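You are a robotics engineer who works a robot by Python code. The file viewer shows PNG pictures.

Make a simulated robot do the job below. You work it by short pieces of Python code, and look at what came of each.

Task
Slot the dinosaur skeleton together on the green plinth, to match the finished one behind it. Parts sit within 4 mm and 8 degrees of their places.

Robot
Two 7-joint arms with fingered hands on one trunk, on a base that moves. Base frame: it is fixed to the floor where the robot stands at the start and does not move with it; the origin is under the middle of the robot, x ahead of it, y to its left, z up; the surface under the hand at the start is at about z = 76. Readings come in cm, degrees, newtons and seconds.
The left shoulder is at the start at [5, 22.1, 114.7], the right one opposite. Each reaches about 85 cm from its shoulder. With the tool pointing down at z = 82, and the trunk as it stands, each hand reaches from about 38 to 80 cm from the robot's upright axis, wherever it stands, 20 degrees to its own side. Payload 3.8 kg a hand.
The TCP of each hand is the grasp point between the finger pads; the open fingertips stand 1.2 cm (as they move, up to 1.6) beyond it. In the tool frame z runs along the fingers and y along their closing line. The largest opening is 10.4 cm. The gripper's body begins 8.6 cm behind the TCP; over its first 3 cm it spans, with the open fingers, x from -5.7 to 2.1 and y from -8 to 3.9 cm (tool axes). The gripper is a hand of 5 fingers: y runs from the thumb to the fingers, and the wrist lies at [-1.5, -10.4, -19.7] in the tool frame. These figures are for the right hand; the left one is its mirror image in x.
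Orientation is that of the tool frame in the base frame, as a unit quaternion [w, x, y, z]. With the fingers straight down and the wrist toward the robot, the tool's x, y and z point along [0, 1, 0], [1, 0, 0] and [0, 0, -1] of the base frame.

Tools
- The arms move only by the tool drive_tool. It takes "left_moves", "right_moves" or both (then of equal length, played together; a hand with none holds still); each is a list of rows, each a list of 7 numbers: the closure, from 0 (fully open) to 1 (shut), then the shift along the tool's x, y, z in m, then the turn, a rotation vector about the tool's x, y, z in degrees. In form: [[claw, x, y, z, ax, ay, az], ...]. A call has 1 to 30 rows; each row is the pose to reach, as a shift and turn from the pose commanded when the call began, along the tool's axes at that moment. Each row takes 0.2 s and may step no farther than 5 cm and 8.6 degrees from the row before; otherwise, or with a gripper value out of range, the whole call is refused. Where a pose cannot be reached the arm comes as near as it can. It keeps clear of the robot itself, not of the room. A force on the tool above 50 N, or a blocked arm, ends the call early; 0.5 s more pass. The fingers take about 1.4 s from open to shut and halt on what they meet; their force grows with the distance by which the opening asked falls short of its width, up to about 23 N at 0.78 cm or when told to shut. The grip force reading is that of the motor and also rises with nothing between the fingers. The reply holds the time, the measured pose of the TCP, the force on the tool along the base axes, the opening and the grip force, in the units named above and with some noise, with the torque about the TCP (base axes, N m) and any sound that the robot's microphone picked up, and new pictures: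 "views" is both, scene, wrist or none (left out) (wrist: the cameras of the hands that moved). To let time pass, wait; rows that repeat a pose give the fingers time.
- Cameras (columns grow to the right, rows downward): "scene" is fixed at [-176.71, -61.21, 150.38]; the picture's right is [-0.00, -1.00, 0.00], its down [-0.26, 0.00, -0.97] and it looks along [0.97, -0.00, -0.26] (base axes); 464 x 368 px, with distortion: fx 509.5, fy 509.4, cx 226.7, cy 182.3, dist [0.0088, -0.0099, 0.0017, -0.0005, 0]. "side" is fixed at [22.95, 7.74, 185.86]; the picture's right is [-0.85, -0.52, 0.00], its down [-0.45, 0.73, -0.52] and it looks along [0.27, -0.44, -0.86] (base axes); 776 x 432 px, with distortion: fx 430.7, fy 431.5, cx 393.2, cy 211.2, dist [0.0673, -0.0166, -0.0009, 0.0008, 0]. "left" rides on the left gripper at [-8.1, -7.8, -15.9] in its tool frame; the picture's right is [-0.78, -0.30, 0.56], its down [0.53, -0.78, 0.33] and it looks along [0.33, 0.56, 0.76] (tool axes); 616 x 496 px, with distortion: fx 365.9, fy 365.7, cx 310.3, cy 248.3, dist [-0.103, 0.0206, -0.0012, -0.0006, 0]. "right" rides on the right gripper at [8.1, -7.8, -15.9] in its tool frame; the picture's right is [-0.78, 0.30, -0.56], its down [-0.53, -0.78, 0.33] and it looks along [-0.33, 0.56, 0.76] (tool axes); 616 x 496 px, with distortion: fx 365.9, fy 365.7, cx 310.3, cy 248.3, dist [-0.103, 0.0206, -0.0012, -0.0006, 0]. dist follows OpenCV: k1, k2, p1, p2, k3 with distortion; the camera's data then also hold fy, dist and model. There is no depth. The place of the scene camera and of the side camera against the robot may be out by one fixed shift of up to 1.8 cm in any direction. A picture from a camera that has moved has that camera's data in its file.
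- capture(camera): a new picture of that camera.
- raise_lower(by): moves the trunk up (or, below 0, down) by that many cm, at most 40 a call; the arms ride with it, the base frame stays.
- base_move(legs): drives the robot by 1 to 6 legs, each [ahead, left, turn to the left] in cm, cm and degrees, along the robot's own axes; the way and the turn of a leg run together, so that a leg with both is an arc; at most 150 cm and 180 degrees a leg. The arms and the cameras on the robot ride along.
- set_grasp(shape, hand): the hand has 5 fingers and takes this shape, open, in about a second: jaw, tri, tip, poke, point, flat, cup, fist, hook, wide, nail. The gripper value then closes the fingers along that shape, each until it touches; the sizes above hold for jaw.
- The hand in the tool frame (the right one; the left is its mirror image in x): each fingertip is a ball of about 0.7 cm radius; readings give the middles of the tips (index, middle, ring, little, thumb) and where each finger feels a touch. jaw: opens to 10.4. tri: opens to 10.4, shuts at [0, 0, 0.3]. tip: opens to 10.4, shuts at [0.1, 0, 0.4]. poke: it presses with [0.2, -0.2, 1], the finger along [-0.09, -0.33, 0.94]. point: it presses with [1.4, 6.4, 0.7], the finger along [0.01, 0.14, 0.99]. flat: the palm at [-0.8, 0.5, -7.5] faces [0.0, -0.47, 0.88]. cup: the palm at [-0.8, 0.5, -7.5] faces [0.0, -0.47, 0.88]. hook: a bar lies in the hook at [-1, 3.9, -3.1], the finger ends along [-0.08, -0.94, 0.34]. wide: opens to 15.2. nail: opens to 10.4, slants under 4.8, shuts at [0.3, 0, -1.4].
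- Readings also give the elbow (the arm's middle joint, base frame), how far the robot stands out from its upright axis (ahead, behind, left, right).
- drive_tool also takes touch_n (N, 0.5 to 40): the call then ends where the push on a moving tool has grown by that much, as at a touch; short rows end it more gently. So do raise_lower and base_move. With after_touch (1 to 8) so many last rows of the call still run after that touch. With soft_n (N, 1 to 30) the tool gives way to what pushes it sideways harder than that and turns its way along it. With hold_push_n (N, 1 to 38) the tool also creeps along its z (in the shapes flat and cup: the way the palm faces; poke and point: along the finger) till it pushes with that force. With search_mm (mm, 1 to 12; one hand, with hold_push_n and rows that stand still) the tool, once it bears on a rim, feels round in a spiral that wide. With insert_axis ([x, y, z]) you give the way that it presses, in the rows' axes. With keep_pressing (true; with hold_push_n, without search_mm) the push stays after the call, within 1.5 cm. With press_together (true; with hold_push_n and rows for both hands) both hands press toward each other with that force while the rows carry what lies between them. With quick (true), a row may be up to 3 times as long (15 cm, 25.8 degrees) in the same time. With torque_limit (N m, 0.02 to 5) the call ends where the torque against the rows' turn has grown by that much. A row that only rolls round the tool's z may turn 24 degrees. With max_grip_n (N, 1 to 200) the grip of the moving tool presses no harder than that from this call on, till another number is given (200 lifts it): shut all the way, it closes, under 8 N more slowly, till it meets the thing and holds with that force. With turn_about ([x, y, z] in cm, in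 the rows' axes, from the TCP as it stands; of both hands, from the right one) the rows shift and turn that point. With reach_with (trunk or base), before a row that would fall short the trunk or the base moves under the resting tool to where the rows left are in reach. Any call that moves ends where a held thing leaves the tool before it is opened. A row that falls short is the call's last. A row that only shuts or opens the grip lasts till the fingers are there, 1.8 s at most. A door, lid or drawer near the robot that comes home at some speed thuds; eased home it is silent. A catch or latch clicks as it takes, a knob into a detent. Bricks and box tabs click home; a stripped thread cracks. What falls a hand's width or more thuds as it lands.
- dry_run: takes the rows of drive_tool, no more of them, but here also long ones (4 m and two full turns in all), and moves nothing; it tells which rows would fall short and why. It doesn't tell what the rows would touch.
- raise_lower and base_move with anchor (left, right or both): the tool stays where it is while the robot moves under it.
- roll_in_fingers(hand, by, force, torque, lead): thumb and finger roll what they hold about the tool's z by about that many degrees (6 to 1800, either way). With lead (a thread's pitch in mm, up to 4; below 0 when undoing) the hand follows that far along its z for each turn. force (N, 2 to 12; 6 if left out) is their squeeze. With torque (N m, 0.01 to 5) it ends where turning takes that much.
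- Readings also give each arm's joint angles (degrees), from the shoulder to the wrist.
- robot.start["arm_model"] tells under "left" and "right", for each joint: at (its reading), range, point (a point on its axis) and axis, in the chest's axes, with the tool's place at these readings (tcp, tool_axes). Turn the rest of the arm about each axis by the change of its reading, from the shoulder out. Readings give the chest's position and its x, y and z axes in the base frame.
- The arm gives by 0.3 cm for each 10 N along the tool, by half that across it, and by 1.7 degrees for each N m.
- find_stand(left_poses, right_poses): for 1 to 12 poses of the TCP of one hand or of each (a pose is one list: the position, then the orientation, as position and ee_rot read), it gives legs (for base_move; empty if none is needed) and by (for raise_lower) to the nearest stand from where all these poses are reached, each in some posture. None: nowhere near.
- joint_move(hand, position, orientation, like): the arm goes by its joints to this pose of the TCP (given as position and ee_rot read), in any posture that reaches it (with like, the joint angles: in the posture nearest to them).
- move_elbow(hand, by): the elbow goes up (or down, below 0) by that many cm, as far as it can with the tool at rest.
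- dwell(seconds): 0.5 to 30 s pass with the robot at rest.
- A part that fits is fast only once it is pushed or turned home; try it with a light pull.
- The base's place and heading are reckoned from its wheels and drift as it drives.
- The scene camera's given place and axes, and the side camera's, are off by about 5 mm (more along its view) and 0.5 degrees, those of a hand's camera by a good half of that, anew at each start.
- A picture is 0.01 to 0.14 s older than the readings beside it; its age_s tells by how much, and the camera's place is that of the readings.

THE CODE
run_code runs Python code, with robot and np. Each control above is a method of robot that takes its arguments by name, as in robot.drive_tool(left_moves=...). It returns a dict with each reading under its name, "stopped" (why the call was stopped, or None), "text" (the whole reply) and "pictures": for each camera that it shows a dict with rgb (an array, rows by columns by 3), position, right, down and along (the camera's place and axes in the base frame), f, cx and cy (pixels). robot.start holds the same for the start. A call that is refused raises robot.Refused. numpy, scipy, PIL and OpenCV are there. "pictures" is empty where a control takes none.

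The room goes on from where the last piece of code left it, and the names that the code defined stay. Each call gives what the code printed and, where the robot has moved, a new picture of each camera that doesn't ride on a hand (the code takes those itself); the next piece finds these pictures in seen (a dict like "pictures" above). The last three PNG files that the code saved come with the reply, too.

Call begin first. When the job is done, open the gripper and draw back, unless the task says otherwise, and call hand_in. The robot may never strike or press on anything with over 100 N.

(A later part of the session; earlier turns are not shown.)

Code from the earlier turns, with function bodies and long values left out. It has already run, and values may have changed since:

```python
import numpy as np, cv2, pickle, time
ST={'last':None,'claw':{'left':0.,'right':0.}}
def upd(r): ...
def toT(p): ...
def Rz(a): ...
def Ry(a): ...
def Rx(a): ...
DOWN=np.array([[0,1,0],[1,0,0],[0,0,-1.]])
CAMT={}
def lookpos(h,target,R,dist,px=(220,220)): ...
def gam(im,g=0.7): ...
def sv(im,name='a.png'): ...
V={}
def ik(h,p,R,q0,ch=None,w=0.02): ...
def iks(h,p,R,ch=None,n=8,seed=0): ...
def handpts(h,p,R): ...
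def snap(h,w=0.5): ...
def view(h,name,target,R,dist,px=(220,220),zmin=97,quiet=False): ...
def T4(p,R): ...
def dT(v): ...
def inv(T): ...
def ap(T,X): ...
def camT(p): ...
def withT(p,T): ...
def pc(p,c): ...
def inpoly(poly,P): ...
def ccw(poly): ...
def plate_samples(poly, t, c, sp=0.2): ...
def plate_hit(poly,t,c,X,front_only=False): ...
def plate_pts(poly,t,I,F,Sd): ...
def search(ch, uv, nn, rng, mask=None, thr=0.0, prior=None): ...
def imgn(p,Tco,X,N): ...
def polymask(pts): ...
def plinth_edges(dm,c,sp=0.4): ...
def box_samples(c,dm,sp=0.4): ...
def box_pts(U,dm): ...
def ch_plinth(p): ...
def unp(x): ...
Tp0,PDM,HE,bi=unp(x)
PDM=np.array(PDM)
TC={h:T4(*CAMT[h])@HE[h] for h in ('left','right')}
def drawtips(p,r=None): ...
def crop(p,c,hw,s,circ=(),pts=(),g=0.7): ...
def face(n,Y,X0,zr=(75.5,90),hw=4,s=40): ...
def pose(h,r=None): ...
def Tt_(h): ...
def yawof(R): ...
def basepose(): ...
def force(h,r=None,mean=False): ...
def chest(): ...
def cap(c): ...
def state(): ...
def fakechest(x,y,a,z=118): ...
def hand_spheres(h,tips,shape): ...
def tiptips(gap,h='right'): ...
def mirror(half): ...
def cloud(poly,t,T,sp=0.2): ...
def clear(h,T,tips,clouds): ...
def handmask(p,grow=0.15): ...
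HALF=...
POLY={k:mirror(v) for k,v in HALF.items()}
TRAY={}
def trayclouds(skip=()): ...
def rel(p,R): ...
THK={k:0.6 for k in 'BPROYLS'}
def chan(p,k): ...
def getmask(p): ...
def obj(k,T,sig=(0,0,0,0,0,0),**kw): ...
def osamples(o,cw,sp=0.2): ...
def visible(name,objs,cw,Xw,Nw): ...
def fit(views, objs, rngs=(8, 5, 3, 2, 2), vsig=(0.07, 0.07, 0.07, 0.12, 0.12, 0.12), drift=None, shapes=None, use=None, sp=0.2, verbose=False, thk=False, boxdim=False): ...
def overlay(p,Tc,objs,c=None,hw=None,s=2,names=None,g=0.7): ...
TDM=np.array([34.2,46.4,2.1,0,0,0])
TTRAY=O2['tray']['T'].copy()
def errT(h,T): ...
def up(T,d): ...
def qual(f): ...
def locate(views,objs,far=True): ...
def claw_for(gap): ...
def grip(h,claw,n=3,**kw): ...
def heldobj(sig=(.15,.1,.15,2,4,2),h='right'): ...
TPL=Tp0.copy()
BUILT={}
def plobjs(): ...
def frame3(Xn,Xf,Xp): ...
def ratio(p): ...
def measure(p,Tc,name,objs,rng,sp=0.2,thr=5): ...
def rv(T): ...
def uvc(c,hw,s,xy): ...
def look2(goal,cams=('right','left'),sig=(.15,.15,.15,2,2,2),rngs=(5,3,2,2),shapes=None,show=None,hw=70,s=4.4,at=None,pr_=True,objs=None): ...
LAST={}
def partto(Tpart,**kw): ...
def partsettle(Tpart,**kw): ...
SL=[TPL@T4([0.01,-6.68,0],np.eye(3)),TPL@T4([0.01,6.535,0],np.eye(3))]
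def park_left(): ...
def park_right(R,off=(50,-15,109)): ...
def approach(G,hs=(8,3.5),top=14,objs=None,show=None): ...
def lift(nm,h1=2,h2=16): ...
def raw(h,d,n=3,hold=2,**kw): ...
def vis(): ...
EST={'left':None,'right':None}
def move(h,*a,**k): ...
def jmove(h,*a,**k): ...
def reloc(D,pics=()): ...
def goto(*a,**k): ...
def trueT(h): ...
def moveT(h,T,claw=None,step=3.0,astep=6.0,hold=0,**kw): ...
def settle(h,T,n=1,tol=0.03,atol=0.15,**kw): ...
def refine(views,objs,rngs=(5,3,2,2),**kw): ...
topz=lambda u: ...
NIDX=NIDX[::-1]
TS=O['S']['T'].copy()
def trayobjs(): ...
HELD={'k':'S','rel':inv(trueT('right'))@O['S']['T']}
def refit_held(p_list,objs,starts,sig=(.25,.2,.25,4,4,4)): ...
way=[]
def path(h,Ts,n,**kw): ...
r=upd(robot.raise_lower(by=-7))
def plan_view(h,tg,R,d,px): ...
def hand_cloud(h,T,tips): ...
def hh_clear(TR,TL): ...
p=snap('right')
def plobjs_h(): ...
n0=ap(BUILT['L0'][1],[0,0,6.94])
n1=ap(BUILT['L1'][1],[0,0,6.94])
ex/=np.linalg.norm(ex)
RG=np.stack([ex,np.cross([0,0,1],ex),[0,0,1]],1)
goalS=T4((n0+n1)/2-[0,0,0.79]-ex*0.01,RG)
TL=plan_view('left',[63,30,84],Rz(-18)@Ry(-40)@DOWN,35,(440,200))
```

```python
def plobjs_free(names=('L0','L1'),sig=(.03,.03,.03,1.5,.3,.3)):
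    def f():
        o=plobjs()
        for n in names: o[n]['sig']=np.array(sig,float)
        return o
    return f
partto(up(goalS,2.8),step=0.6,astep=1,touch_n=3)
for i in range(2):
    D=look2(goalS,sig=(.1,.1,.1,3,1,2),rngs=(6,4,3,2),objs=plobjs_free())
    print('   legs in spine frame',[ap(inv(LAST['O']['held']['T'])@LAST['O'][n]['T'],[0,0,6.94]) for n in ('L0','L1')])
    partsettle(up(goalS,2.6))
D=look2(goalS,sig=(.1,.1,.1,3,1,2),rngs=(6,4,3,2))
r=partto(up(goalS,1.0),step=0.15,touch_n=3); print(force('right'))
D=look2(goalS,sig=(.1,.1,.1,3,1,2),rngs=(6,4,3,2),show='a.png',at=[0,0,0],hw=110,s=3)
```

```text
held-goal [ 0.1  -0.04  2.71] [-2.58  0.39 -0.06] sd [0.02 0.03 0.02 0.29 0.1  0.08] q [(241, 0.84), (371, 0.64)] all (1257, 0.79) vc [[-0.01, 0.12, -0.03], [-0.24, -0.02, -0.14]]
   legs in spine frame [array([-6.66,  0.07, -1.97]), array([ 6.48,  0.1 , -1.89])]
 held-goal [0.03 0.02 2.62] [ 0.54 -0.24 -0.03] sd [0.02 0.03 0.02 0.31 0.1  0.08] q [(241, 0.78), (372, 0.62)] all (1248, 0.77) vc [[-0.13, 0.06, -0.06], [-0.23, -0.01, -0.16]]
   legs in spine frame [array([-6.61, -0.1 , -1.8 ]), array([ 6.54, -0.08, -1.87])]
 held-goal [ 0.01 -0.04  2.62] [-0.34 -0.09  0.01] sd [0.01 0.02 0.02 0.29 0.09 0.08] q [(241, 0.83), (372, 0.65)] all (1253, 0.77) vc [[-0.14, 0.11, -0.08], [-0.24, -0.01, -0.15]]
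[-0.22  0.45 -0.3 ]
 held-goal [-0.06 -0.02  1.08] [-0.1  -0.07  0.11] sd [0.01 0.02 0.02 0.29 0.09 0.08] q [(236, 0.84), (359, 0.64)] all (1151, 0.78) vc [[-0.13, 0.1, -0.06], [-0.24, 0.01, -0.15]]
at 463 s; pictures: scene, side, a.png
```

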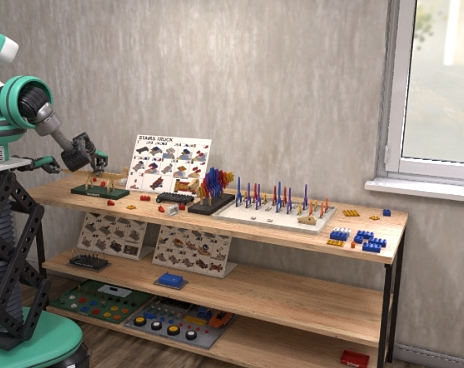

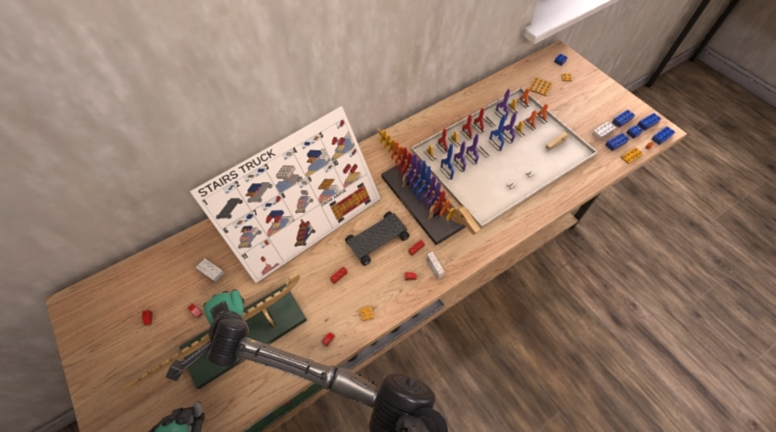

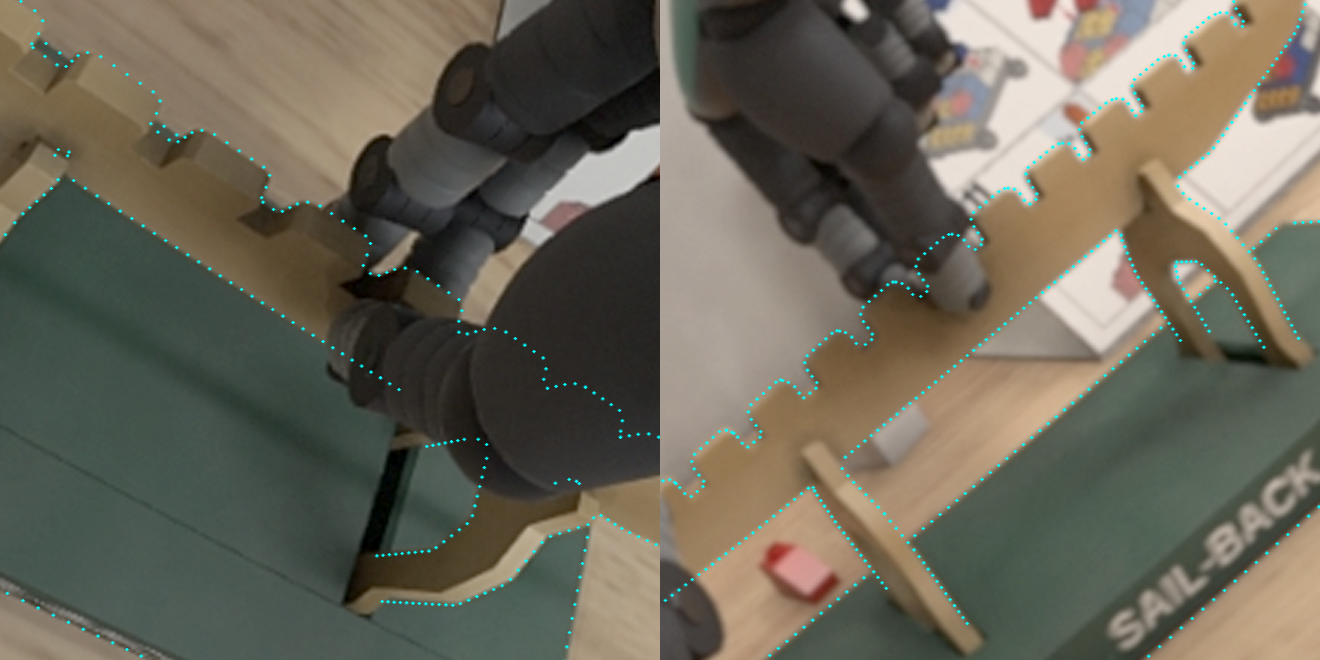

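```python
r=partto(up(goalS,-0.5),step=0.12,touch_n=4); print(force('right'))
D=look2(goalS,sig=(.1,.1,.1,3,1,2),rngs=(6,4,3,2),objs=plobjs_free())
print('   legs in spine frame',[ap(inv(LAST['O']['held']['T'])@LAST['O'][n]['T'],[0,0,6.94]) for n in ('L0','L1')],force('right',mean=True))
```

```text
STOPPED: stopped in row 13 (right hand): the force on the tool changed by as much as was asked; the commanded pose now lies on the row's line, as far along as the tool got
[ 0.27 -0.09  1.1 ]
 held-goal [ 0.03 -0.02  0.01] [ 0.53 -0.04  0.04] sd [0.02 0.02 0.02 0.3  0.1  0.08] q [(225, 0.81), (362, 0.62)] all (1114, 0.78) vc [[-0.05, 0.13, -0.09], [-0.21, 0.01, -0.17]]
   legs in spine frame [array([-6.58,  0.03,  0.81]), array([ 6.6 , -0.  ,  0.76])] [ 0.25 -0.4   1.06]
at 466 s; pictures: scene, side
```

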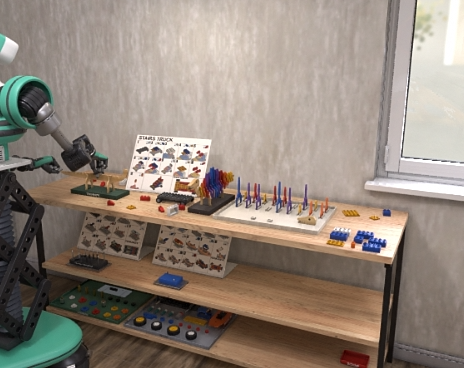

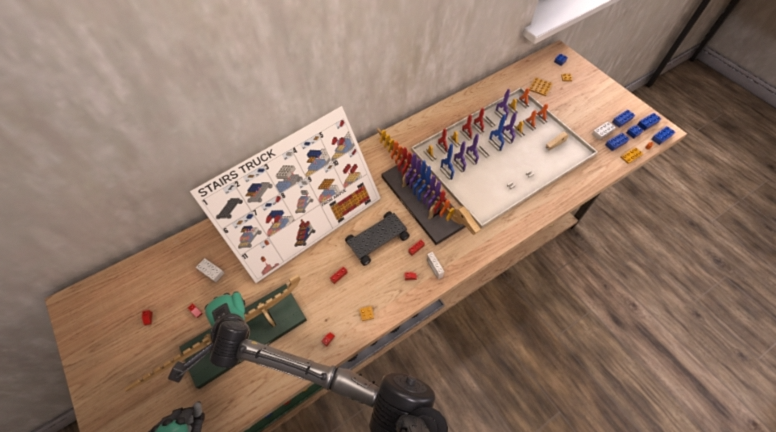

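```python
Tl=LAST['O']['held']['T'].copy()
grip('right',0.75,4); T=trueT('right'); print(ST['last']['right_finger_gap'])
moveT('right',up(T,6),step=1,touch_n=3)
upd(robot.dwell(seconds=1)); vs=[cap('right'),cap('left')]
O=plobjs_free()(); O['S']=obj('S',Tl,(.1,.1,.1,3,.5,.5),piv=(0,0,.8)); f=refine(vs,O); D=inv(goalS)@O['S']['T']; print(D[:3,3],rv(D),f['q'])
BUILT['S']=('S',O['S']['T'],{})
for n in ('L0','L1'): BUILT[n]=('L',O[n]['T'],{'zmin':1.6})
sv(np.hstack([overlay(p,Tc,O,s=1.2) for p,Tc in zip(vs,f['Tc'])]))
```

```text
2.53
[-0.02 -0.   -0.01] [ 1.48  0.17 -0.08] {(0, 'L1'): (77, 0.78), (0, 'L0'): (60, 0.9), (0, 'plinth'): (153, 0.91), (0, 'S'): (335, 0.84), (1, 'L1'): (45, 0.78), (1, 'L0'): (82, 0.83), (1, 'plinth'): (172, 1.0), (1, 'S'): (403, 0.5)}
at 472 s; pictures: scene, side, a.png
```

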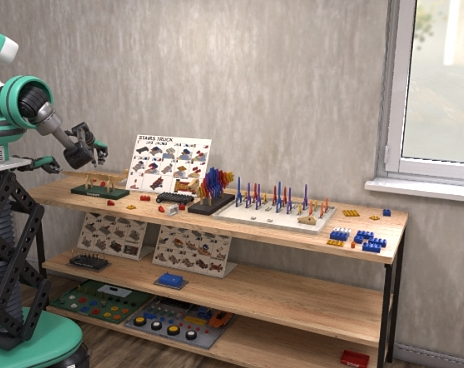

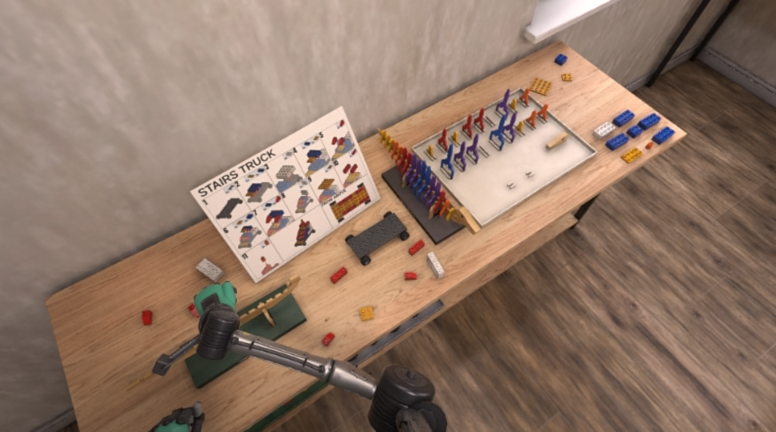

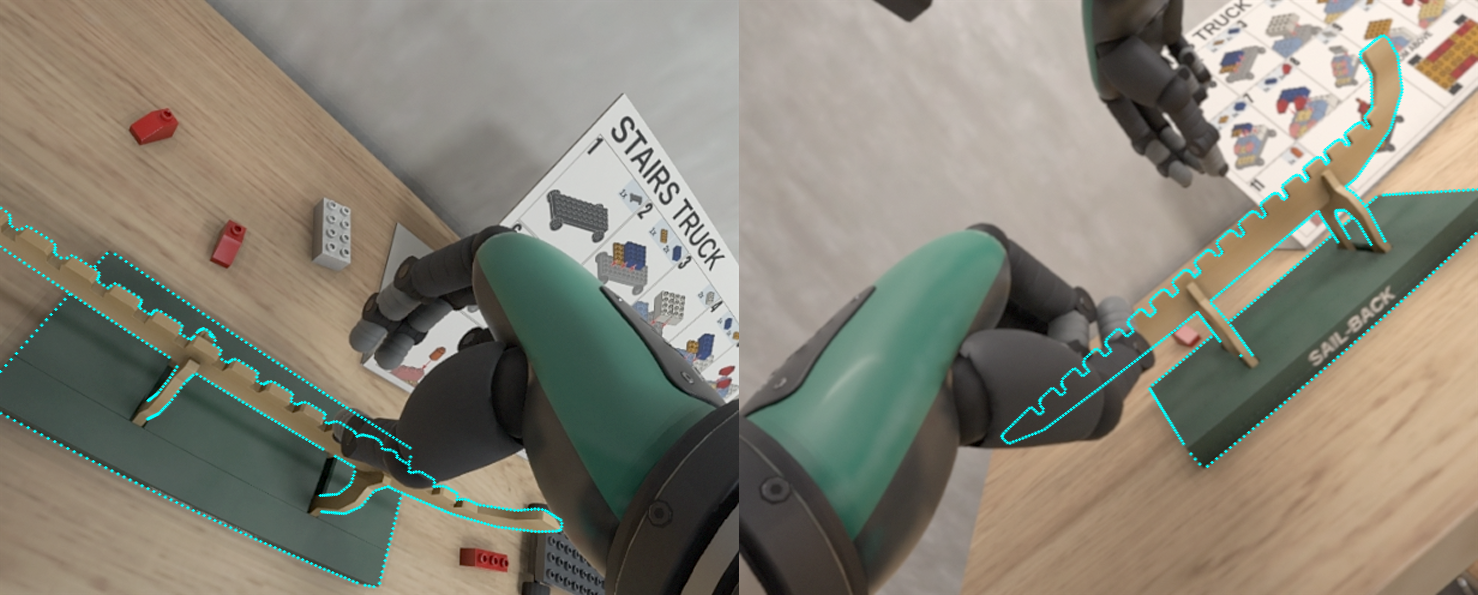

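```python
pickle.dump((POLY,HALF,THK,TRAY,BUILT,TS,TPL,SL,TTRAY,TDM,PDM,HE,CAMT,NIDX),open('state.pkl','wb'))
ORDER='YORPPBBPPRROOYYY'
NX=[POLY['S'][j+1:j+5,0].mean() for j in NIDX]; NZ=[POLY['S'][j+2:j+4,1].mean() for j in NIDX]
PZ={'B':10.9,'P':9.0,'R':7.1,'O':5.15,'Y':3.65}
for k in 'BPROY':
    h=HALF[k]; h[np.abs(h[:,1])<0.1,1]=-0.25 if k!='Y' else h[np.abs(h[:,1])<0.1,1]; POLY[k]=mirror(h)
def ribgoal(i,Ts=None):
    Ts=BUILT['S'][1] if Ts is None else Ts; k=ORDER[i-1]
    R=Rz(yawof(Ts)-90); p=ap(Ts,[NX[i-1],0,NZ[i-1]])
    return T4(p-[0,0,HALF[k][0][1]],R)
def graspT(k,lean):
    R=Rx(-lean)@DOWN
    return T4(np.array([0.06,0,PZ[k]])-R@[0.06,0,.35],R)
PLAN=[(6,'f1'),(5,'f2'),(4,'f3'),(3,'b2'),(2,'f8'),(1,'b1'),(16,'f7'),(15,'b3'),(14,'b8'),(13,'f9'),(12,'b9'),(11,'b5'),(10,'b4'),(9,'f6'),(8,'b7'),(7,'f5')]
tc={n:cloud(POLY[k],.55,T) for n,(k,T) in TRAY.items()}; bc={n:cloud(POLY[k],.55,T) for n,(k,T,_) in BUILT.items()}
tips=tiptips(3.0); LEAN={}
print(graspT('B',10)[:3,2])
for i,nm in PLAN:
    k=ORDER[i-1]; assert TRAY[nm][0]==k; own=tc.pop(nm); out=[]
    for lean in (-10,0,8,16,24):
        g=graspT(k,lean)
        a=min(list(clear('right',up(TRAY[nm][1]@g,d),tips,tc).items())[0][1] if len(tc) else 9 for d in (0,2)); b=min(list(clear('right',up(ribgoal(i)@g,d),tips,bc).items())[0][1] for d in (0,2))
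        S=hand_spheres('right',tips,None); S=S[S[:,2]<-2.2]; C=ap(TRAY[nm][1]@g,S[:,:3]); c=(np.linalg.norm(C[:,None]-own[None],axis=2)-S[:,3,None]).min()
        out.append((lean,a,b,round(float(c),2)))
    print(i,k,nm,out); bc['r%d'%i]=cloud(POLY[k],.55,ribgoal(i))
```

```text
[ 0.   -0.17 -0.98]
6 B f1 [(-10, 3.04, 4.94, 0.66), (0, 3.81, 4.95, 0.35), (8, 4.16, 4.94, 0.25), (16, 4.16, 4.93, 0.28), (24, 4.17, 4.93, 0.27)]
5 P f2 [(-10, 1.26, 1.66, 0.83), (0, 2.1, 1.66, 0.61), (8, 2.82, 1.54, 0.55), (16, 3.54, 0.95, 0.58), (24, 4.07, 0.35, 0.56)]
4 P f3 [(-10, 3.81, 1.63, 0.83), (0, 4.8, 1.63, 0.61), (8, 5.5, 1.63, 0.55), (16, 5.17, 1.5, 0.58), (24, 4.83, 1.08, 0.56)]
3 R b2 [(-10, 4.59, 1.66, 1.23), (0, 4.87, 1.66, 1.12), (8, 4.87, 1.58, 1.11), (16, 4.88, 1.07, 1.13), (24, 4.89, 0.54, 1.1)]
2 O f8 [(-10, 2.32, 1.44, 1.66), (0, 3.13, 1.69, 1.61), (8, 3.77, 1.69, 1.62), (16, 3.74, 1.25, 1.65), (24, 3.35, 0.78, 1.61)]
1 Y b1 [(-10, 5.09, 0.28, 2.06), (0, 6.21, 0.85, 2.06), (8, 7.11, 1.39, 2.08), (16, 8.0, 1.52, 2.1), (24, 8.87, 1.28, 2.07)]
16 Y f7 [(-10, 2.19, 1.52, 2.06), (0, 2.19, 1.52, 2.06), (8, 1.49, 1.51, 2.08), (16, 0.28, 1.51, 2.1), (24, -0.7, 1.5, 2.07)]
15 Y b3 [(-10, -0.68, 1.52, 2.06), (0, 0.03, 1.52, 2.06), (8, 0.81, 1.51, 2.08), (16, 1.68, 1.51, 2.1), (24, 2.55, 1.5, 2.07)]
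14 Y b8 [(-10, 0.84, 1.52, 2.06), (0, 1.71, 1.51, 2.06), (8, 1.49, 1.51, 2.08), (16, 0.28, 1.51, 2.1), (24, -0.71, 1.5, 2.07)]
13 O f9 [(-10, 3.53, 1.78, 1.66), (0, 3.52, 1.78, 1.61), (8, 3.52, 1.78, 1.62), (16, 3.54, 1.78, 1.65), (24, 3.55, 1.78, 1.61)]
12 O b9 [(-10, 8.88, 1.66, 1.66), (0, 7.83, 1.66, 1.61), (8, 6.53, 1.66, 1.62), (16, 5.18, 1.66, 1.65), (24, 3.21, 1.67, 1.61)]
11 R b5 [(-10, 3.85, 1.82, 1.23), (0, 3.83, 1.82, 1.12), (8, 3.84, 1.82, 1.11), (16, 3.62, 1.82, 1.13), (24, 3.18, 1.82, 1.1)]
10 R b4 [(-10, 4.16, 1.67, 1.23), (0, 4.91, 1.67, 1.12), (8, 5.66, 1.67, 1.11), (16, 5.83, 1.67, 1.13), (24, 5.83, 1.57, 1.1)]
9 P f6 [(-10, 4.11, 0.87, 0.83), (0, 3.99, 1.79, 0.61), (8, 3.28, 1.79, 0.55), (16, 2.55, 1.79, 0.58), (24, 1.85, 1.79, 0.56)]
8 P b7 [(-10, 10.36, -0.45, 0.83), (0, 9.68, 0.34, 0.61), (8, 8.33, 1.08, 0.55), (16, 7.0, 1.54, 0.58), (24, 5.89, 1.12, 0.56)]
7 B f5 [(-10, 9, -0.01, 0.66), (0, 9, 0.56, 0.35), (8, 9, 1.02, 0.25), (16, 9, 1.48, 0.28), (24, 9, 1.65, 0.27)]
at 472 s; pictures: none, as the robot has not moved
```

```python
mv=[V[n] for n in ('s1','s0','t2','t4','sp0')]
TM=T4([71.7,-28.5,83.2],Rz(1.3))
def modelobjs(TM,sig=None):
    o={'S':obj('S',TM)}
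    for i in range(1,17): o['r%d'%i]=obj(ORDER[i-1],ribgoal(i,TM),sig if sig is not None else (0,)*6,piv=(0,0,HALF[ORDER[i-1]][0][1]))
    for s,n in ((-1,'L0'),(1,'L1')): o[n]=obj('L',TM@T4([s*6.6,0,0.79-6.94],Rz(-90)),zmin=1.6)
    return o
# locate the model as a whole in the already registered tray views
m2=V['m2']; m2['grp']=0
f=fit([m2],trayobjs(),rngs=(8,5,3,2),vsig=(.3,.3,.2,.3,.3,.3)); print(qual(f),f['x']); m2.update(withT(m2,f['Tc'][0]))
mv=[m2]+mv
for p in mv: p['grp']=0
f=fit(mv,modelobjs(TM),rngs=(8,6,4,3,2),vsig=(.03,.03,.03,.05,.05,.05),drift=(1,1,1)); print(qual(f),f['x'][('d',0)]); TM=inv(f['D'][0])@TM
O=modelobjs(TM,(.05,.05,.3,1,1,1)); O['S']['sig']=np.array([.1,.1,.3,.1,.3,.1])
f=fit(mv,O,rngs=(4,3,3,2,2),vsig=(.03,.03,.03,.05,.05,.05)); print(qual(f),f['x'][('o','S')],TM[:3,3],yawof(TM))
print([(i,ORDER[i-1],round(float(f['x'][('o','r%d'%i)][2]-f['x'][('o','S')][2]),2)) for i in range(1,17)])
TM=O['S']['T'].copy()
sv(overlay(m2,f['Tc'][0],O,(190,190),175,3.6)[150:1000])
MODEL={('m'+n):cloud(POLY[o['k']],.55,o['T'],0.4) for n,o in O.items()}
MODEL['mK']=ap(TM,np.array([[x,y,z] for x in np.arange(-22,-13.5,.5) for y in (-.9,.9) for z in (6,8,9.5)]))
```

```text
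(590, 0.94) {('v', 0): array([ 0.05,  0.22, -0.18,  0.13,  0.1 ,  0.18])}
(7312, 0.82) [ 1.01 -0.18  0.34]
(7420, 0.83) [ 0.    0.04 -0.13 -0.01  0.09  0.05] [ 70.91 -28.34  83.2 ] 0.9643419733134879
[(1, 'Y', -0.06), (2, 'O', 0.01), (3, 'R', 0.0), (4, 'P', -0.04), (5, 'P', -0.02), (6, 'B', -0.01), (7, 'B', -0.0), (8, 'P', -0.01), (9, 'P', -0.02), (10, 'R', -0.01), (11, 'R', 0.01), (12, 'O', -0.03), (13, 'O', -0.05), (14, 'Y', -0.04), (15, 'Y', -0.05), (16, 'Y', -0.06)]
at 472 s; pictures: a.png
```

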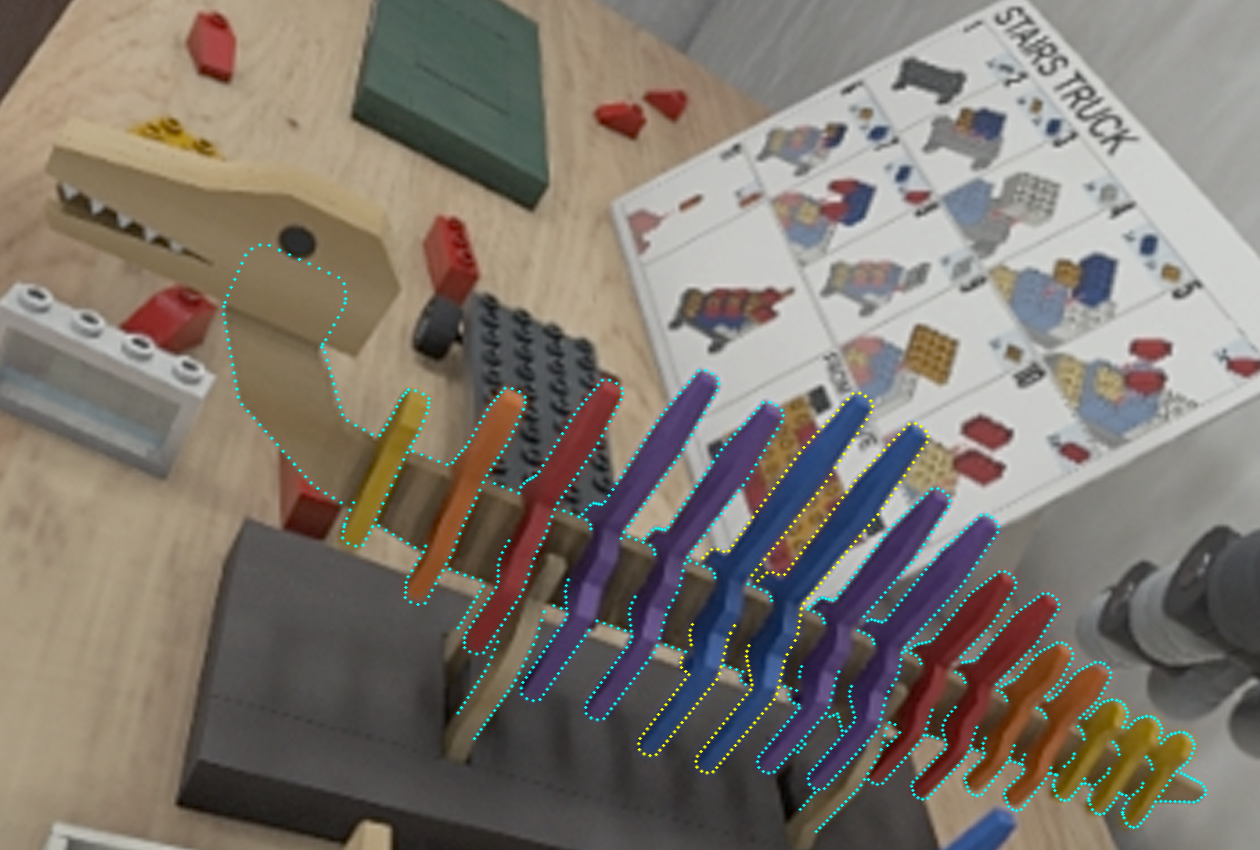

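```python
PZ['B']=11.1
PLAN=[(6,'f1',6),(5,'f2',6),(4,'f3',6),(3,'b2',0),(2,'f8',8),(1,'f7',7),(16,'b1',-16),(15,'b3',14),(14,'b8',4),(13,'f9',6),(12,'b9',6),(11,'b5',6),(10,'b4',6),(9,'f6',6),(8,'b7',14),(7,'f5',14)]
tc={n:cloud(POLY[k],.55,T) for n,(k,T) in TRAY.items()}; tc.update(MODEL); bc={n:cloud(POLY[k],.55,T) for n,(k,T,_) in BUILT.items()}
for i,nm,lean in PLAN:
    k=ORDER[i-1]; tc.pop(nm); g=graspT(k,lean)
    print(i,nm,clear('right',TRAY[nm][1]@g,tips,tc),clear('right',ribgoal(i)@g,tips,bc)); bc['r%d'%i]=cloud(POLY[k],.55,ribgoal(i))
def leave(R=None):
    park_right(DOWN if R is None else R,off=(48,-10,109)); park_left()
leave(); upd(robot.raise_lower(by=-3)); upd(robot.set_grasp(shape='tip',hand='right')); grip('right',0.71,2); print(ST['last']['right_finger_gap'],ST['last']['right_fingertips'])
def to_tray(nm,lean):
    k,T=TRAY[nm]; G=T@graspT(k,lean)
    goto(17 if nm[0]=='b' else 12,T[1,3]+14,0)
    move('right',[G[0,3]-3,G[1,3]-2,101],G[:3,:3]); p=snap('right'); locate([p],trayobjs())
    return G
i,nm,lean=PLAN[0]
G=to_tray(nm,lean); state()
approach(G,hs=(7,3.2),top=10,show='a.png')
```

```text
6 f1 {'f2': 4.17, 'b2': 6.83, 'mr6': 7.1, 'f3': 7.23} {'S': 5.13, 'L0': 7.63, 'L1': 9.18}
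5 f2 {'f3': 2.64, 'b2': 4.12, 'mr6': 7.3, 'b1': 7.88} {'r6': 1.66, 'S': 3.75, 'L0': 5.18, 'L1': 10.16}
4 f3 {'f5': 5.4, 'b2': 5.57, 'b4': 6.19, 'b3': 6.66} {'r5': 1.63, 'r6': 3.23, 'S': 3.76, 'L0': 4.47}
3 b2 {'b3': 4.87, 'b1': 4.9, 'b4': 5.68, 'mr7': 8.1} {'r4': 1.66, 'S': 2.84, 'L0': 3.5, 'r5': 3.61}
2 f8 {'f9': 3.77, 'b7': 4.17, 'b8': 4.26, 'f7': 4.28} {'r3': 1.69, 'S': 2.02, 'r4': 2.92, 'L0': 3.65}
1 f7 {'f6': 1.64, 'b7': 2.18, 'f5': 5.82, 'b8': 5.88} {'S': 1.32, 'r2': 1.68, 'r3': 3.25, 'r4': 4.46}
16 b1 {'b3': 4.44, 'b4': 6.53, 'mr7': 7.19, 'mr8': 7.61} {'S': 1.52, 'L1': 9.27, 'r6': 13.08, 'r5': 15.49}
15 b3 {'b4': 1.46, 'b5': 6.13, 'mr8': 6.52, 'mr9': 6.53} {'S': 1.51, 'r16': 1.69, 'L1': 10.9, 'r6': 16.05}
14 b8 {'b9': 2.08, 'b7': 2.11, 'f5': 5.51, 'f6': 5.88} {'S': 1.51, 'r15': 1.68, 'r16': 3.64, 'L1': 8.25}
13 f9 {'b9': 3.52, 'b7': 8.41, 'f6': 10.32, 'f5': 11.43} {'r14': 1.78, 'S': 2.0, 'r15': 3.71, 'r16': 5.83}
12 b9 {'b7': 6.86, 'f6': 8.1, 'f5': 9.41, 'b5': 14.45} {'r13': 1.66, 'S': 2.01, 'r14': 3.71, 'L1': 5.17}
11 b5 {'f5': 3.83, 'b4': 4.09, 'b7': 5.49, 'f6': 6.13} {'r12': 1.82, 'S': 2.81, 'r13': 3.73, 'L1': 4.12}
10 b4 {'f5': 5.46, 'f6': 9.37, 'b7': 10.27, 'mr7': 14.6} {'r11': 1.67, 'S': 2.81, 'L1': 3.22, 'r12': 3.74}
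9 f6 {'f5': 3.46, 'b7': 5.85, 'mr6': 24.37, 'mr7': 24.68} {'r10': 1.79, 'r6': 2.49, 'r11': 3.71, 'S': 3.75}
8 b7 {'f5': 7.32, 'mr7': 26.76, 'mr8': 26.94, 'mr9': 26.98} {'r9': 1.64, 'r6': 1.68, 'r10': 3.7, 'S': 3.74}
7 f5 {'mr6': 17.89, 'mr7': 18.29, 'mr5': 18.42, 'mr4': 18.51} {'r6': 1.46, 'r8': 1.81, 'r5': 3.69, 'r9': 3.7}
2.75 [[0.12, 2.24, 0.38], [-0.82, -0.41, -4.68], [-2.51, -0.7, -5.5], [-3.66, -0.8, -6.28], [0.0, -2.25, 0.27]]
locate: good 0.84 n 674 shift [-0.16  0.16  0.  ] yaw -0.16
t 488.1 base [ 12.01 -25.64  -1.47] chest [ 10.27 -25.31 125.16] trunk [-32.2, 13.4]
left [ 54.37   1.1  102.72] z [ 0.36 -0.23 -0.9 ] y [ 0.77 -0.47  0.43] gap 9.61 gf 0.0 F [-0.77 -0.7  -0.1 ] J [-22.  45.  26. 132.  72. -52. -18.] elb [  9.63  18.26 105.94]
right [ 71.8  -42.15 101.11] z [ 0.   -0.1  -0.99] y [ 1.    0.01 -0.  ] gap 2.7 gf 0.2 F [ 0.31 -0.41  0.4 ] J [ 47.  17. -29.  90.  15. -89.  22.] elb [ 34.99 -55.05 106.5 ]
 hover 7 (1149, 0.89) [-0.13 -0.06 -0.11  0.21 -0.03 -0.04] (array([-0.07,  0.03, -0.26]), array([ 0.06, -0.09,  0.01]))
 hover 3.2 (936, 0.86) [-0.08  0.04 -0.22  0.3  -0.08  0.04] (array([-0.07,  0.01, -0.01]), array([ 0.08, -0.1 ,  0.02]))
 at (698, 0.86) (array([ 0.05, -0.02, -0.03]), array([ 0.12, -0.08,  0.03])) (array([ 0.05, -0.02, -0.03]), array([ 0.12, -0.08,  0.03]))
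at 497 s; pictures: scene, side, a.png
```

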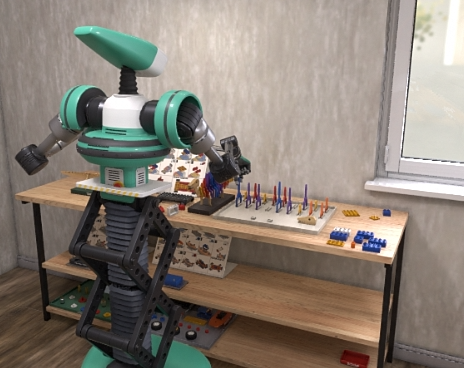

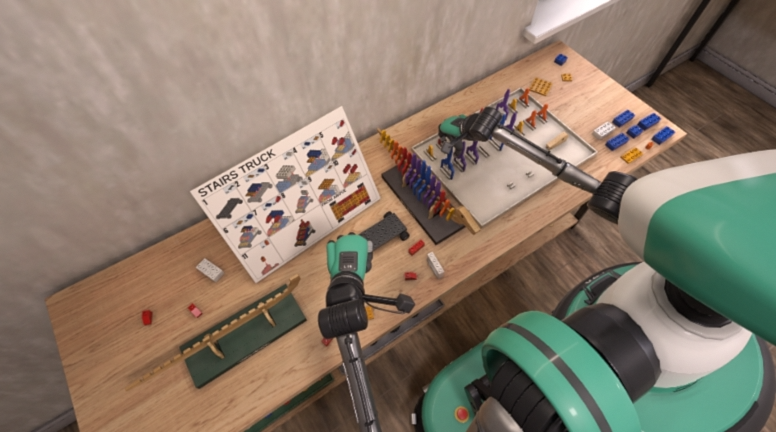

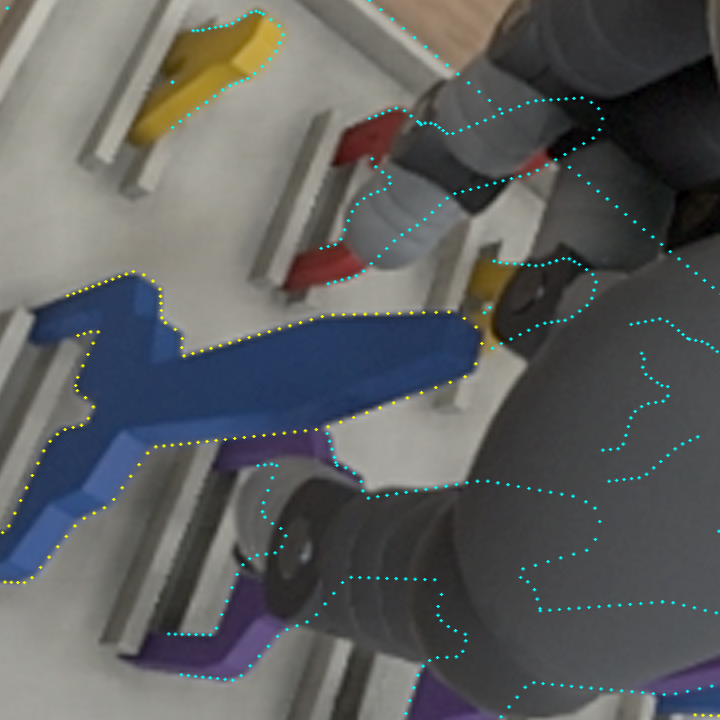

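```python
r=grip('right',1.0,4,max_grip_n=6); print(r['right_fingertips'],r.get('right_touch'),r['right_finger_force'],r['right_finger_gap'],force('right',mean=True))
p=snap('right'); O=trayobjs(); O[nm]['sig']=np.array([.2,.2,.1,2,2,2.]); f=refine([p],O); print(qual(f),f['x'],ST['last']['right_fingertips'],ST['last']['right_finger_force'])
k,T0=TRAY.pop(nm)
HELD={'k':k,'rel':inv(trueT('right'))@O[nm]['T'],'kw':{'zmin':0.9}}
T=trueT('right'); r=moveT('right',up(T,0.4),step=0.2,touch_n=5)
D=look2(T0,cams=('right',),sig=(.1,.1,.1,3,3,3),objs=trayobjs)
r=moveT('right',up(T,1.3),step=0.3,touch_n=5); HELD['kw']={}
for j in range(3):
    D=look2(T0,cams=('right',),sig=(.1,.1,.1,3,3,3),objs=trayobjs,rngs=(8,5,3,2,2),show='a.png',at=[0,0,7],hw=90,s=4); print(ST['last']['right_fingertips'],ST['last'].get('right_touch'),ST['last']['right_finger_force'],ap(inv(HELD['rel']),[0.06,0,.35]))
    upd(robot.dwell(seconds=2))
```

```text
[[0.16, 1.0, 0.53], [-0.96, -0.29, -5.53], [-2.44, -0.66, -6.28], [-3.58, -0.72, -6.87], [0.03, -1.4, 0.31]] [[0.13, 0.65, 0.5], None, None, None, [0.0, -0.8, 0.36]] 5.9 0.52 [-0.19 -0.11  0.33]
(702, 0.87) {('v', 0): array([-0.04, -0.04, -0.21,  0.24, -0.08,  0.02]), ('o', 'f1'): array([-0.09,  0.02, -0.02, -0.13,  0.64,  1.13])} [[0.16, 1.0, 0.53], [-0.92, -0.16, -5.94], [-2.5, -0.61, -6.52], [-3.69, -0.55, -6.94], [0.03, -1.4, 0.31]] 6.0
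 held-goal [-0.2   0.02  0.38] [-0.29  1.47  1.18] sd [0.04 0.05 0.07 0.25 0.23 0.34] q [(140, 0.99)] all (734, 0.86) vc [[0.08, -0.03, -0.17]]
 held-goal [-0.25  0.12  1.25] [0.37 1.51 1.16] sd [0.04 0.05 0.07 0.23 0.2  0.29] q [(172, 0.99)] all (839, 0.9) vc [[-0.1, 0.07, -0.07]]
[[0.16, 1.0, 0.53], [-0.92, -0.16, -5.94], [-2.54, -0.47, -6.46], [-3.69, -0.55, -6.94], [0.09, -1.44, 0.37]] [[0.14, 0.6, 0.58], None, None, None, [0.06, -0.76, 0.35]] 6.0 [ 0.02 -0.04 11.16]
 held-goal [-0.25  0.24  1.22] [ 0.61  1.75 -6.22] sd [0.05 0.04 0.07 0.21 0.23 0.27] q [(167, 0.99)] all (841, 0.88) vc [[-0.1, 0.07, -0.07]]
[[0.09, 1.09, 0.49], [-0.92, -0.16, -5.94], [-2.54, -0.47, -6.46], [-3.69, -0.55, -6.94], [0.27, -1.31, 0.27]] [[0.12, 0.57, 0.53], None, None, None, [0.28, -0.76, 0.35]] 5.8 [-0.01 -0.1  11.18]
 held-goal [-0.47  0.06  1.26] [ 0.05  2.83 -1.49] sd [0.04 0.05 0.06 0.21 0.21 0.28] q [(174, 0.98)] all (850, 0.9) vc [[-0.1, 0.08, -0.08]]
[[0.09, 1.09, 0.49], [-0.92, -0.16, -5.94], [-2.54, -0.47, -6.46], [-3.69, -0.55, -6.94], [0.05, -1.28, 0.3]] [[0.15, 0.57, 0.52], None, None, None, [0.11, -0.72, 0.43]] 5.9 [-0.02 -0.04 11.14]
at 510 s; pictures: scene, side, a.png
```

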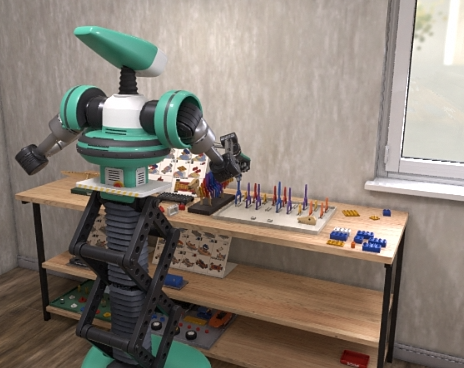

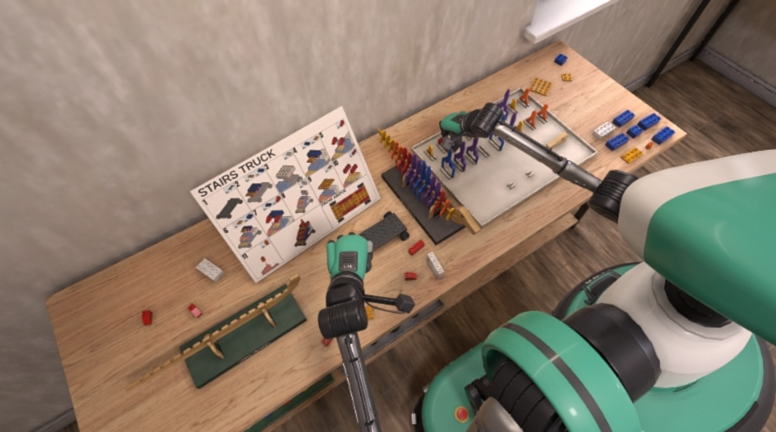

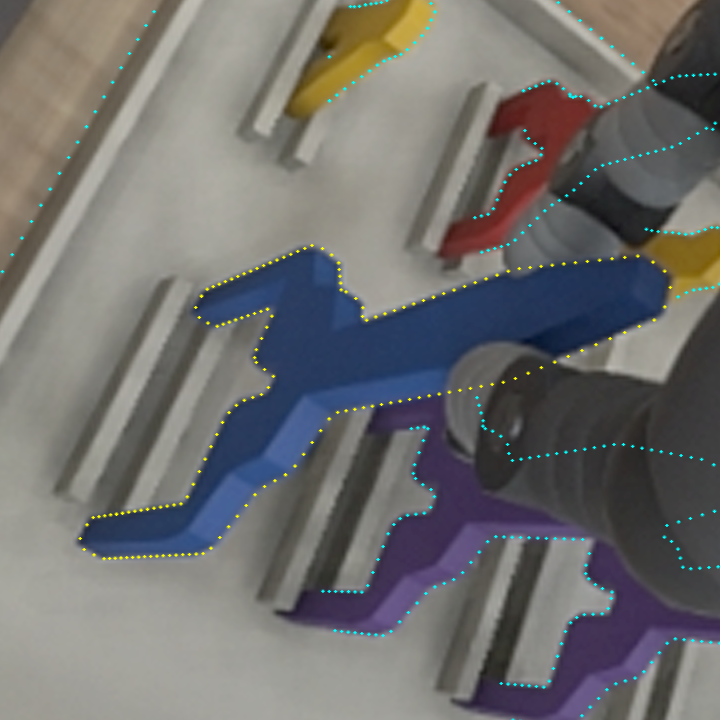

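```python
def watch(n=8,dt=0.5,ref=None,objs=None):
    for j in range(n):
        D=look2(ref if ref is not None else T0,cams=('right',),sig=(.1,.1,.1,3,3,4),objs=objs or trayobjs,rngs=(8,5,3,2,2),pr_=False); r=ST['last']
        print(r['time_s'],rv(D),ap(inv(HELD['rel']),[0.06,0,.35]),r['right_fingertips'][0],r['right_fingertips'][4],r['right_finger_force'],r['right_finger_gap'],LAST['vs'][0]['age_s'])
watch(8)
grip('right',1.0,2,max_grip_n=4); print('4N'); watch(8)
```

```text
510.5 [ 0.33  2.68 -0.61] [-0.01 -0.03 11.16] [0.09, 1.09, 0.49] [0.05, -1.28, 0.3] 5.5 0.46 0.096
511.0 [ 0.38  2.69 -0.59] [-0.02 -0.02 11.17] [0.09, 1.09, 0.49] [0.05, -1.28, 0.3] 6.1 0.46 0.105
511.5 [ 0.37  2.69 -0.6 ] [-0.02 -0.02 11.18] [0.09, 1.09, 0.49] [0.05, -1.28, 0.3] 5.8 0.46 0.113
512.0 [ 0.38  2.7  -0.61] [-0.03 -0.01 11.19] [0.09, 1.09, 0.49] [0.05, -1.28, 0.3] 6.4 0.46 0.122
512.5 [ 0.39  2.71 -0.57] [-0.03 -0.01 11.19] [0.09, 1.09, 0.49] [0.05, -1.28, 0.3] 6.2 0.46 0.096
513.0 [ 0.39  2.71 -0.57] [-0.03 -0.01 11.19] [0.09, 1.09, 0.49] [0.05, -1.28, 0.3] 6.0 0.46 0.105
513.5 [ 0.4   2.72 -0.63] [-0.03 -0.01 11.19] [0.09, 1.09, 0.49] [0.05, -1.28, 0.3] 5.9 0.46 0.113
514.0 [ 0.41  2.72 -0.59] [-0.03 -0.   11.2 ] [0.09, 1.09, 0.49] [0.05, -1.28, 0.3] 6.3 0.46 0.122
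4N
515.4 [-0.32  2.25  1.2 ] [ 0.04  0.03 11.22] [0.09, 1.07, 0.51] [0.1, -1.41, 0.39] 4.3 0.3 0.09
515.9 [-0.34  2.28  1.18] [ 0.05  0.03 11.22] [0.09, 1.07, 0.51] [0.1, -1.41, 0.39] 4.1 0.3 0.099
516.4 [-0.34  2.28  1.23] [ 0.04  0.04 11.23] [0.09, 1.07, 0.51] [0.1, -1.41, 0.39] 4.3 0.3 0.107
516.9 [-0.34  2.29  1.25] [ 0.04  0.04 11.23] [0.09, 1.07, 0.51] [0.1, -1.41, 0.39] 3.9 0.3 0.115
517.4 [-0.32  2.3   1.23] [ 0.04  0.04 11.24] [0.09, 1.07, 0.51] [0.1, -1.41, 0.39] 4.3 0.3 0.09
517.9 [-0.34  2.3   1.24] [ 0.04  0.04 11.23] [0.09, 1.07, 0.51] [0.1, -1.41, 0.39] 4.0 0.3 0.099
518.4 [-0.34  2.31  1.23] [ 0.04  0.04 11.23] [0.09, 1.07, 0.51] [0.1, -1.41, 0.39] 3.7 0.3 0.107
518.9 [-0.34  2.29  1.23] [ 0.04  0.04 11.23] [0.09, 1.07, 0.51] [0.1, -1.41, 0.39] 4.4 0.3 0.115
at 519 s; pictures: scene, side
```

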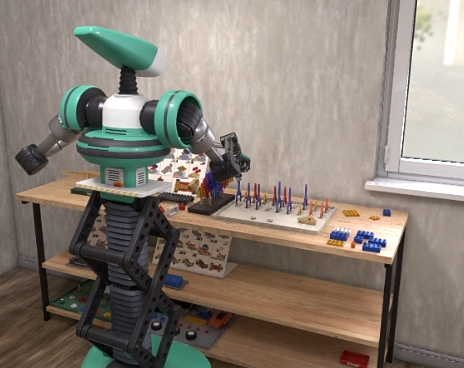

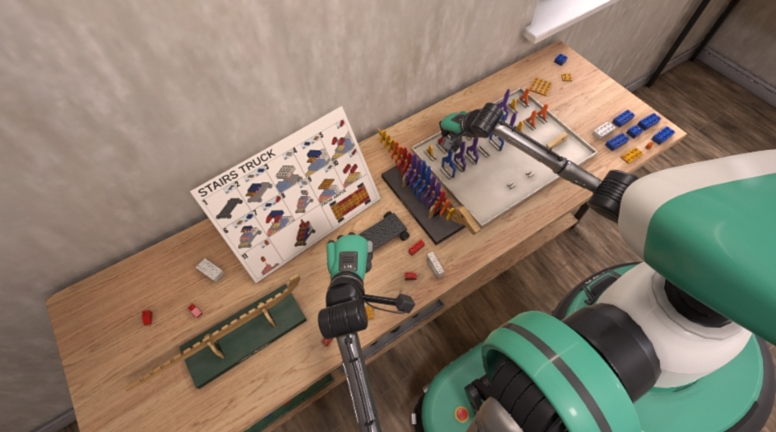

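```python
def w1(tag):
    D=look2(T0,cams=('right',),sig=(.1,.1,.1,3,3,4),objs=trayobjs,rngs=(8,5,3,2,2),pr_=False); r=ST['last']
    print(tag,r['time_s'],rv(D),ap(inv(HELD['rel']),[0.06,0,.35]),r['right_fingertips'][0],r['right_fingertips'][4],r['right_finger_force'],r['right_finger_gap'])
for j in range(4):
    upd(robot.dwell(seconds=2.5)); w1('dwell')
for d in (1,-1,1,-1):
    moveT('right',up(trueT('right'),d),step=0.5); w1('move')
```

```text
dwell 522.0 [-0.02  1.86 -1.33] [ 0.04  0.01 11.25] [0.09, 1.07, 0.51] [0.11, -1.39, 0.39] 3.8 0.3
dwell 525.0 [-0.19  2.11  0.16] [ 0.04  0.03 11.24] [0.09, 1.07, 0.51] [-0.04, -1.31, 0.42] 4.2 0.3
dwell 528.0 [-0.16  2.13  0.24] [ 0.04  0.03 11.24] [0.09, 1.07, 0.51] [-0.04, -1.31, 0.42] 4.3 0.3
dwell 531.0 [-0.18  2.11  0.2 ] [ 0.04  0.03 11.24] [0.09, 1.07, 0.51] [-0.04, -1.31, 0.42] 4.0 0.3
move 532.3 [-0.16  2.13  0.2 ] [ 0.05  0.02 11.23] [0.09, 1.07, 0.51] [-0.04, -1.31, 0.42] 4.0 0.3
move 533.5 [-0.13  2.22  0.23] [ 0.03  0.04 11.27] [0.09, 1.07, 0.51] [-0.04, -1.31, 0.42] 4.1 0.3
move 534.9 [-0.18  2.15  0.22] [ 0.05  0.02 11.23] [0.09, 1.07, 0.51] [-0.04, -1.31, 0.42] 3.9 0.3
move 536.5 [-0.17  2.15  0.24] [ 0.04  0.03 11.25] [0.09, 1.07, 0.51] [-0.04, -1.31, 0.42] 4.0 0.3
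at 536 s; pictures: scene, side
```

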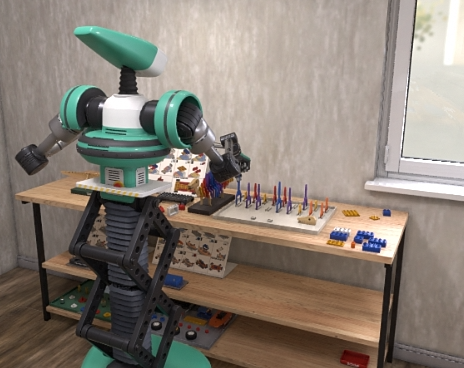

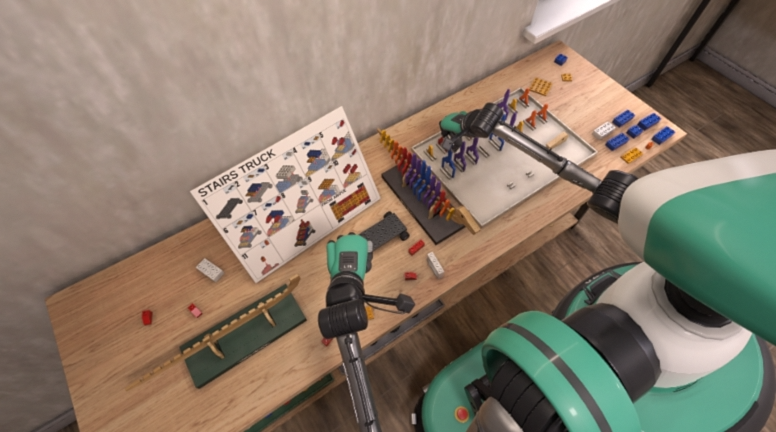

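```python
def plobjs():
    o={n:obj(k,T,**kw) for n,(k,T,kw) in BUILT.items()}; o['plinth']=obj('plinth',TPL,w=0.5); return o
def plfree():
    o=plobjs(); o['S']['sig']=np.array([.06,.05,.04,1.0,.15,.2]); o['S']['piv']=(0,0,.8)
    for n in o:
        if n[0]=='r': o[n]['sig']=np.array([.04,.05,.04,1.5,1.5,1.5]); o[n]['piv']=(0,0,HALF[o[n]['k']][0][1])
        if n[0]=='L': o[n]['sig']=np.array([.02,.02,.02,.5,.2,.2])
    return o
RO=Rz(-18)@Ry(-40)@DOWN
def to_plinth(i,yoff=7):
    T=trueT('right'); r=moveT('right',up(T,109-T[2,3]),step=2,touch_n=6)
    if r['stopped']: raise RuntimeError('lift stopped')
    Rh=pose('right')[1]; move('right',rel([48,-10,109],np.eye(3))[0],Rh,step=2)
    g=ribgoal(i); goto(6.5,g[1,3]+yoff,0); print(' carried',ST['last'].get('right_touch'),ST['last']['right_finger_force'])
    pl=lookpos('left',[63,g[1,3],86],RO,35,(440,200))
    move('left',pl+[-5,10,8],RO); move('left',pl,RO); p=snap('left'); locate([p],plobjs())
    return g
def ribrel(): 
    O=LAST['O']; i=LAST['i']; g=ribgoal(i,O['S']['T']); s=[0,0,HALF[ORDER[i-1]][0][1]]
    return g,ap(inv(g)@O['held']['T'],s)-s,rv(inv(g)@O['held']['T'])
def riblook(i,rngs=(6,4,3,2),sig=(.08,.08,.08,2,2,4),show=None):
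    look2(ribgoal(i),sig=sig,rngs=rngs,objs=plfree,pr_=False,show=show,at=[0,0,HALF[ORDER[i-1]][0][1]],hw=60,s=5); LAST['i']=i
    g,d,a=ribrel(); f=LAST['f']; print('  rib',i,'off',d,'rot',a,'q',[f['q'].get((j,'held')) for j in (0,1)],[f['q'].get((j,'S')) for j in (0,1)],'sd',f['sd'][('o','held')][:3],'S',f['x'][('o','S')])
    return g,d,a
g=to_plinth(i)
print([hh_clear(up(g,d)@inv(HELD['rel']),Tt_('left')) for d in (0,3,7)])
partto(up(g,109-pose('right')[0][2]+pose('right')[0][2]-PZ[k]-g[2,3]-2),step=2,astep=3); partto(up(g,4),step=1.5,touch_n=3)
g,d,a=riblook(i,rngs=(10,7,5,3,2),show='a.png'); state()
```

```text
carried [[0.07, 0.54, 0.59], None, None, None, [0.02, -0.87, 0.48]] 4.5
locate: good 0.75 n 460 shift [-0.3  -0.48  0.  ] yaw 0.06
[8.7, 11.1, 14.6]
  rib 6 off [-0.2  -0.01  3.98] rot [ 0.08  0.81 -0.16] q [(173, 0.91), (157, 0.8)] [(351, 0.83), (422, 0.46)] sd [0.05 0.04 0.03] S [ 0.01 -0.02  0.01 -0.09 -0.05  0.  ]
t 561.8 base [ 6.32 35.36 -1.41] chest [  4.58  35.53 125.26] trunk [-32.3, 13.3]
left [49.23 41.96 89.85] z [ 0.61 -0.19 -0.77] y [ 0.73 -0.24  0.64] gap 9.61 gf 0.1 F [ 0.01  0.67 -0.1 ] J [-25.   3. -14. 124.   5. -20. -10.] elb [-1.62 58.37 97.93]
right [62.78 28.86 96.4 ] z [ 0.04 -0.1  -0.99] y [1.   0.02 0.04] gap 0.29 gf 4.2 F [-0.22  0.   -0.6 ] J [ 46.  15. -46.  93.  11. -87.  40.] elb [ 29.01   7.13 105.45]
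at 562 s; pictures: scene, side, a.png
```

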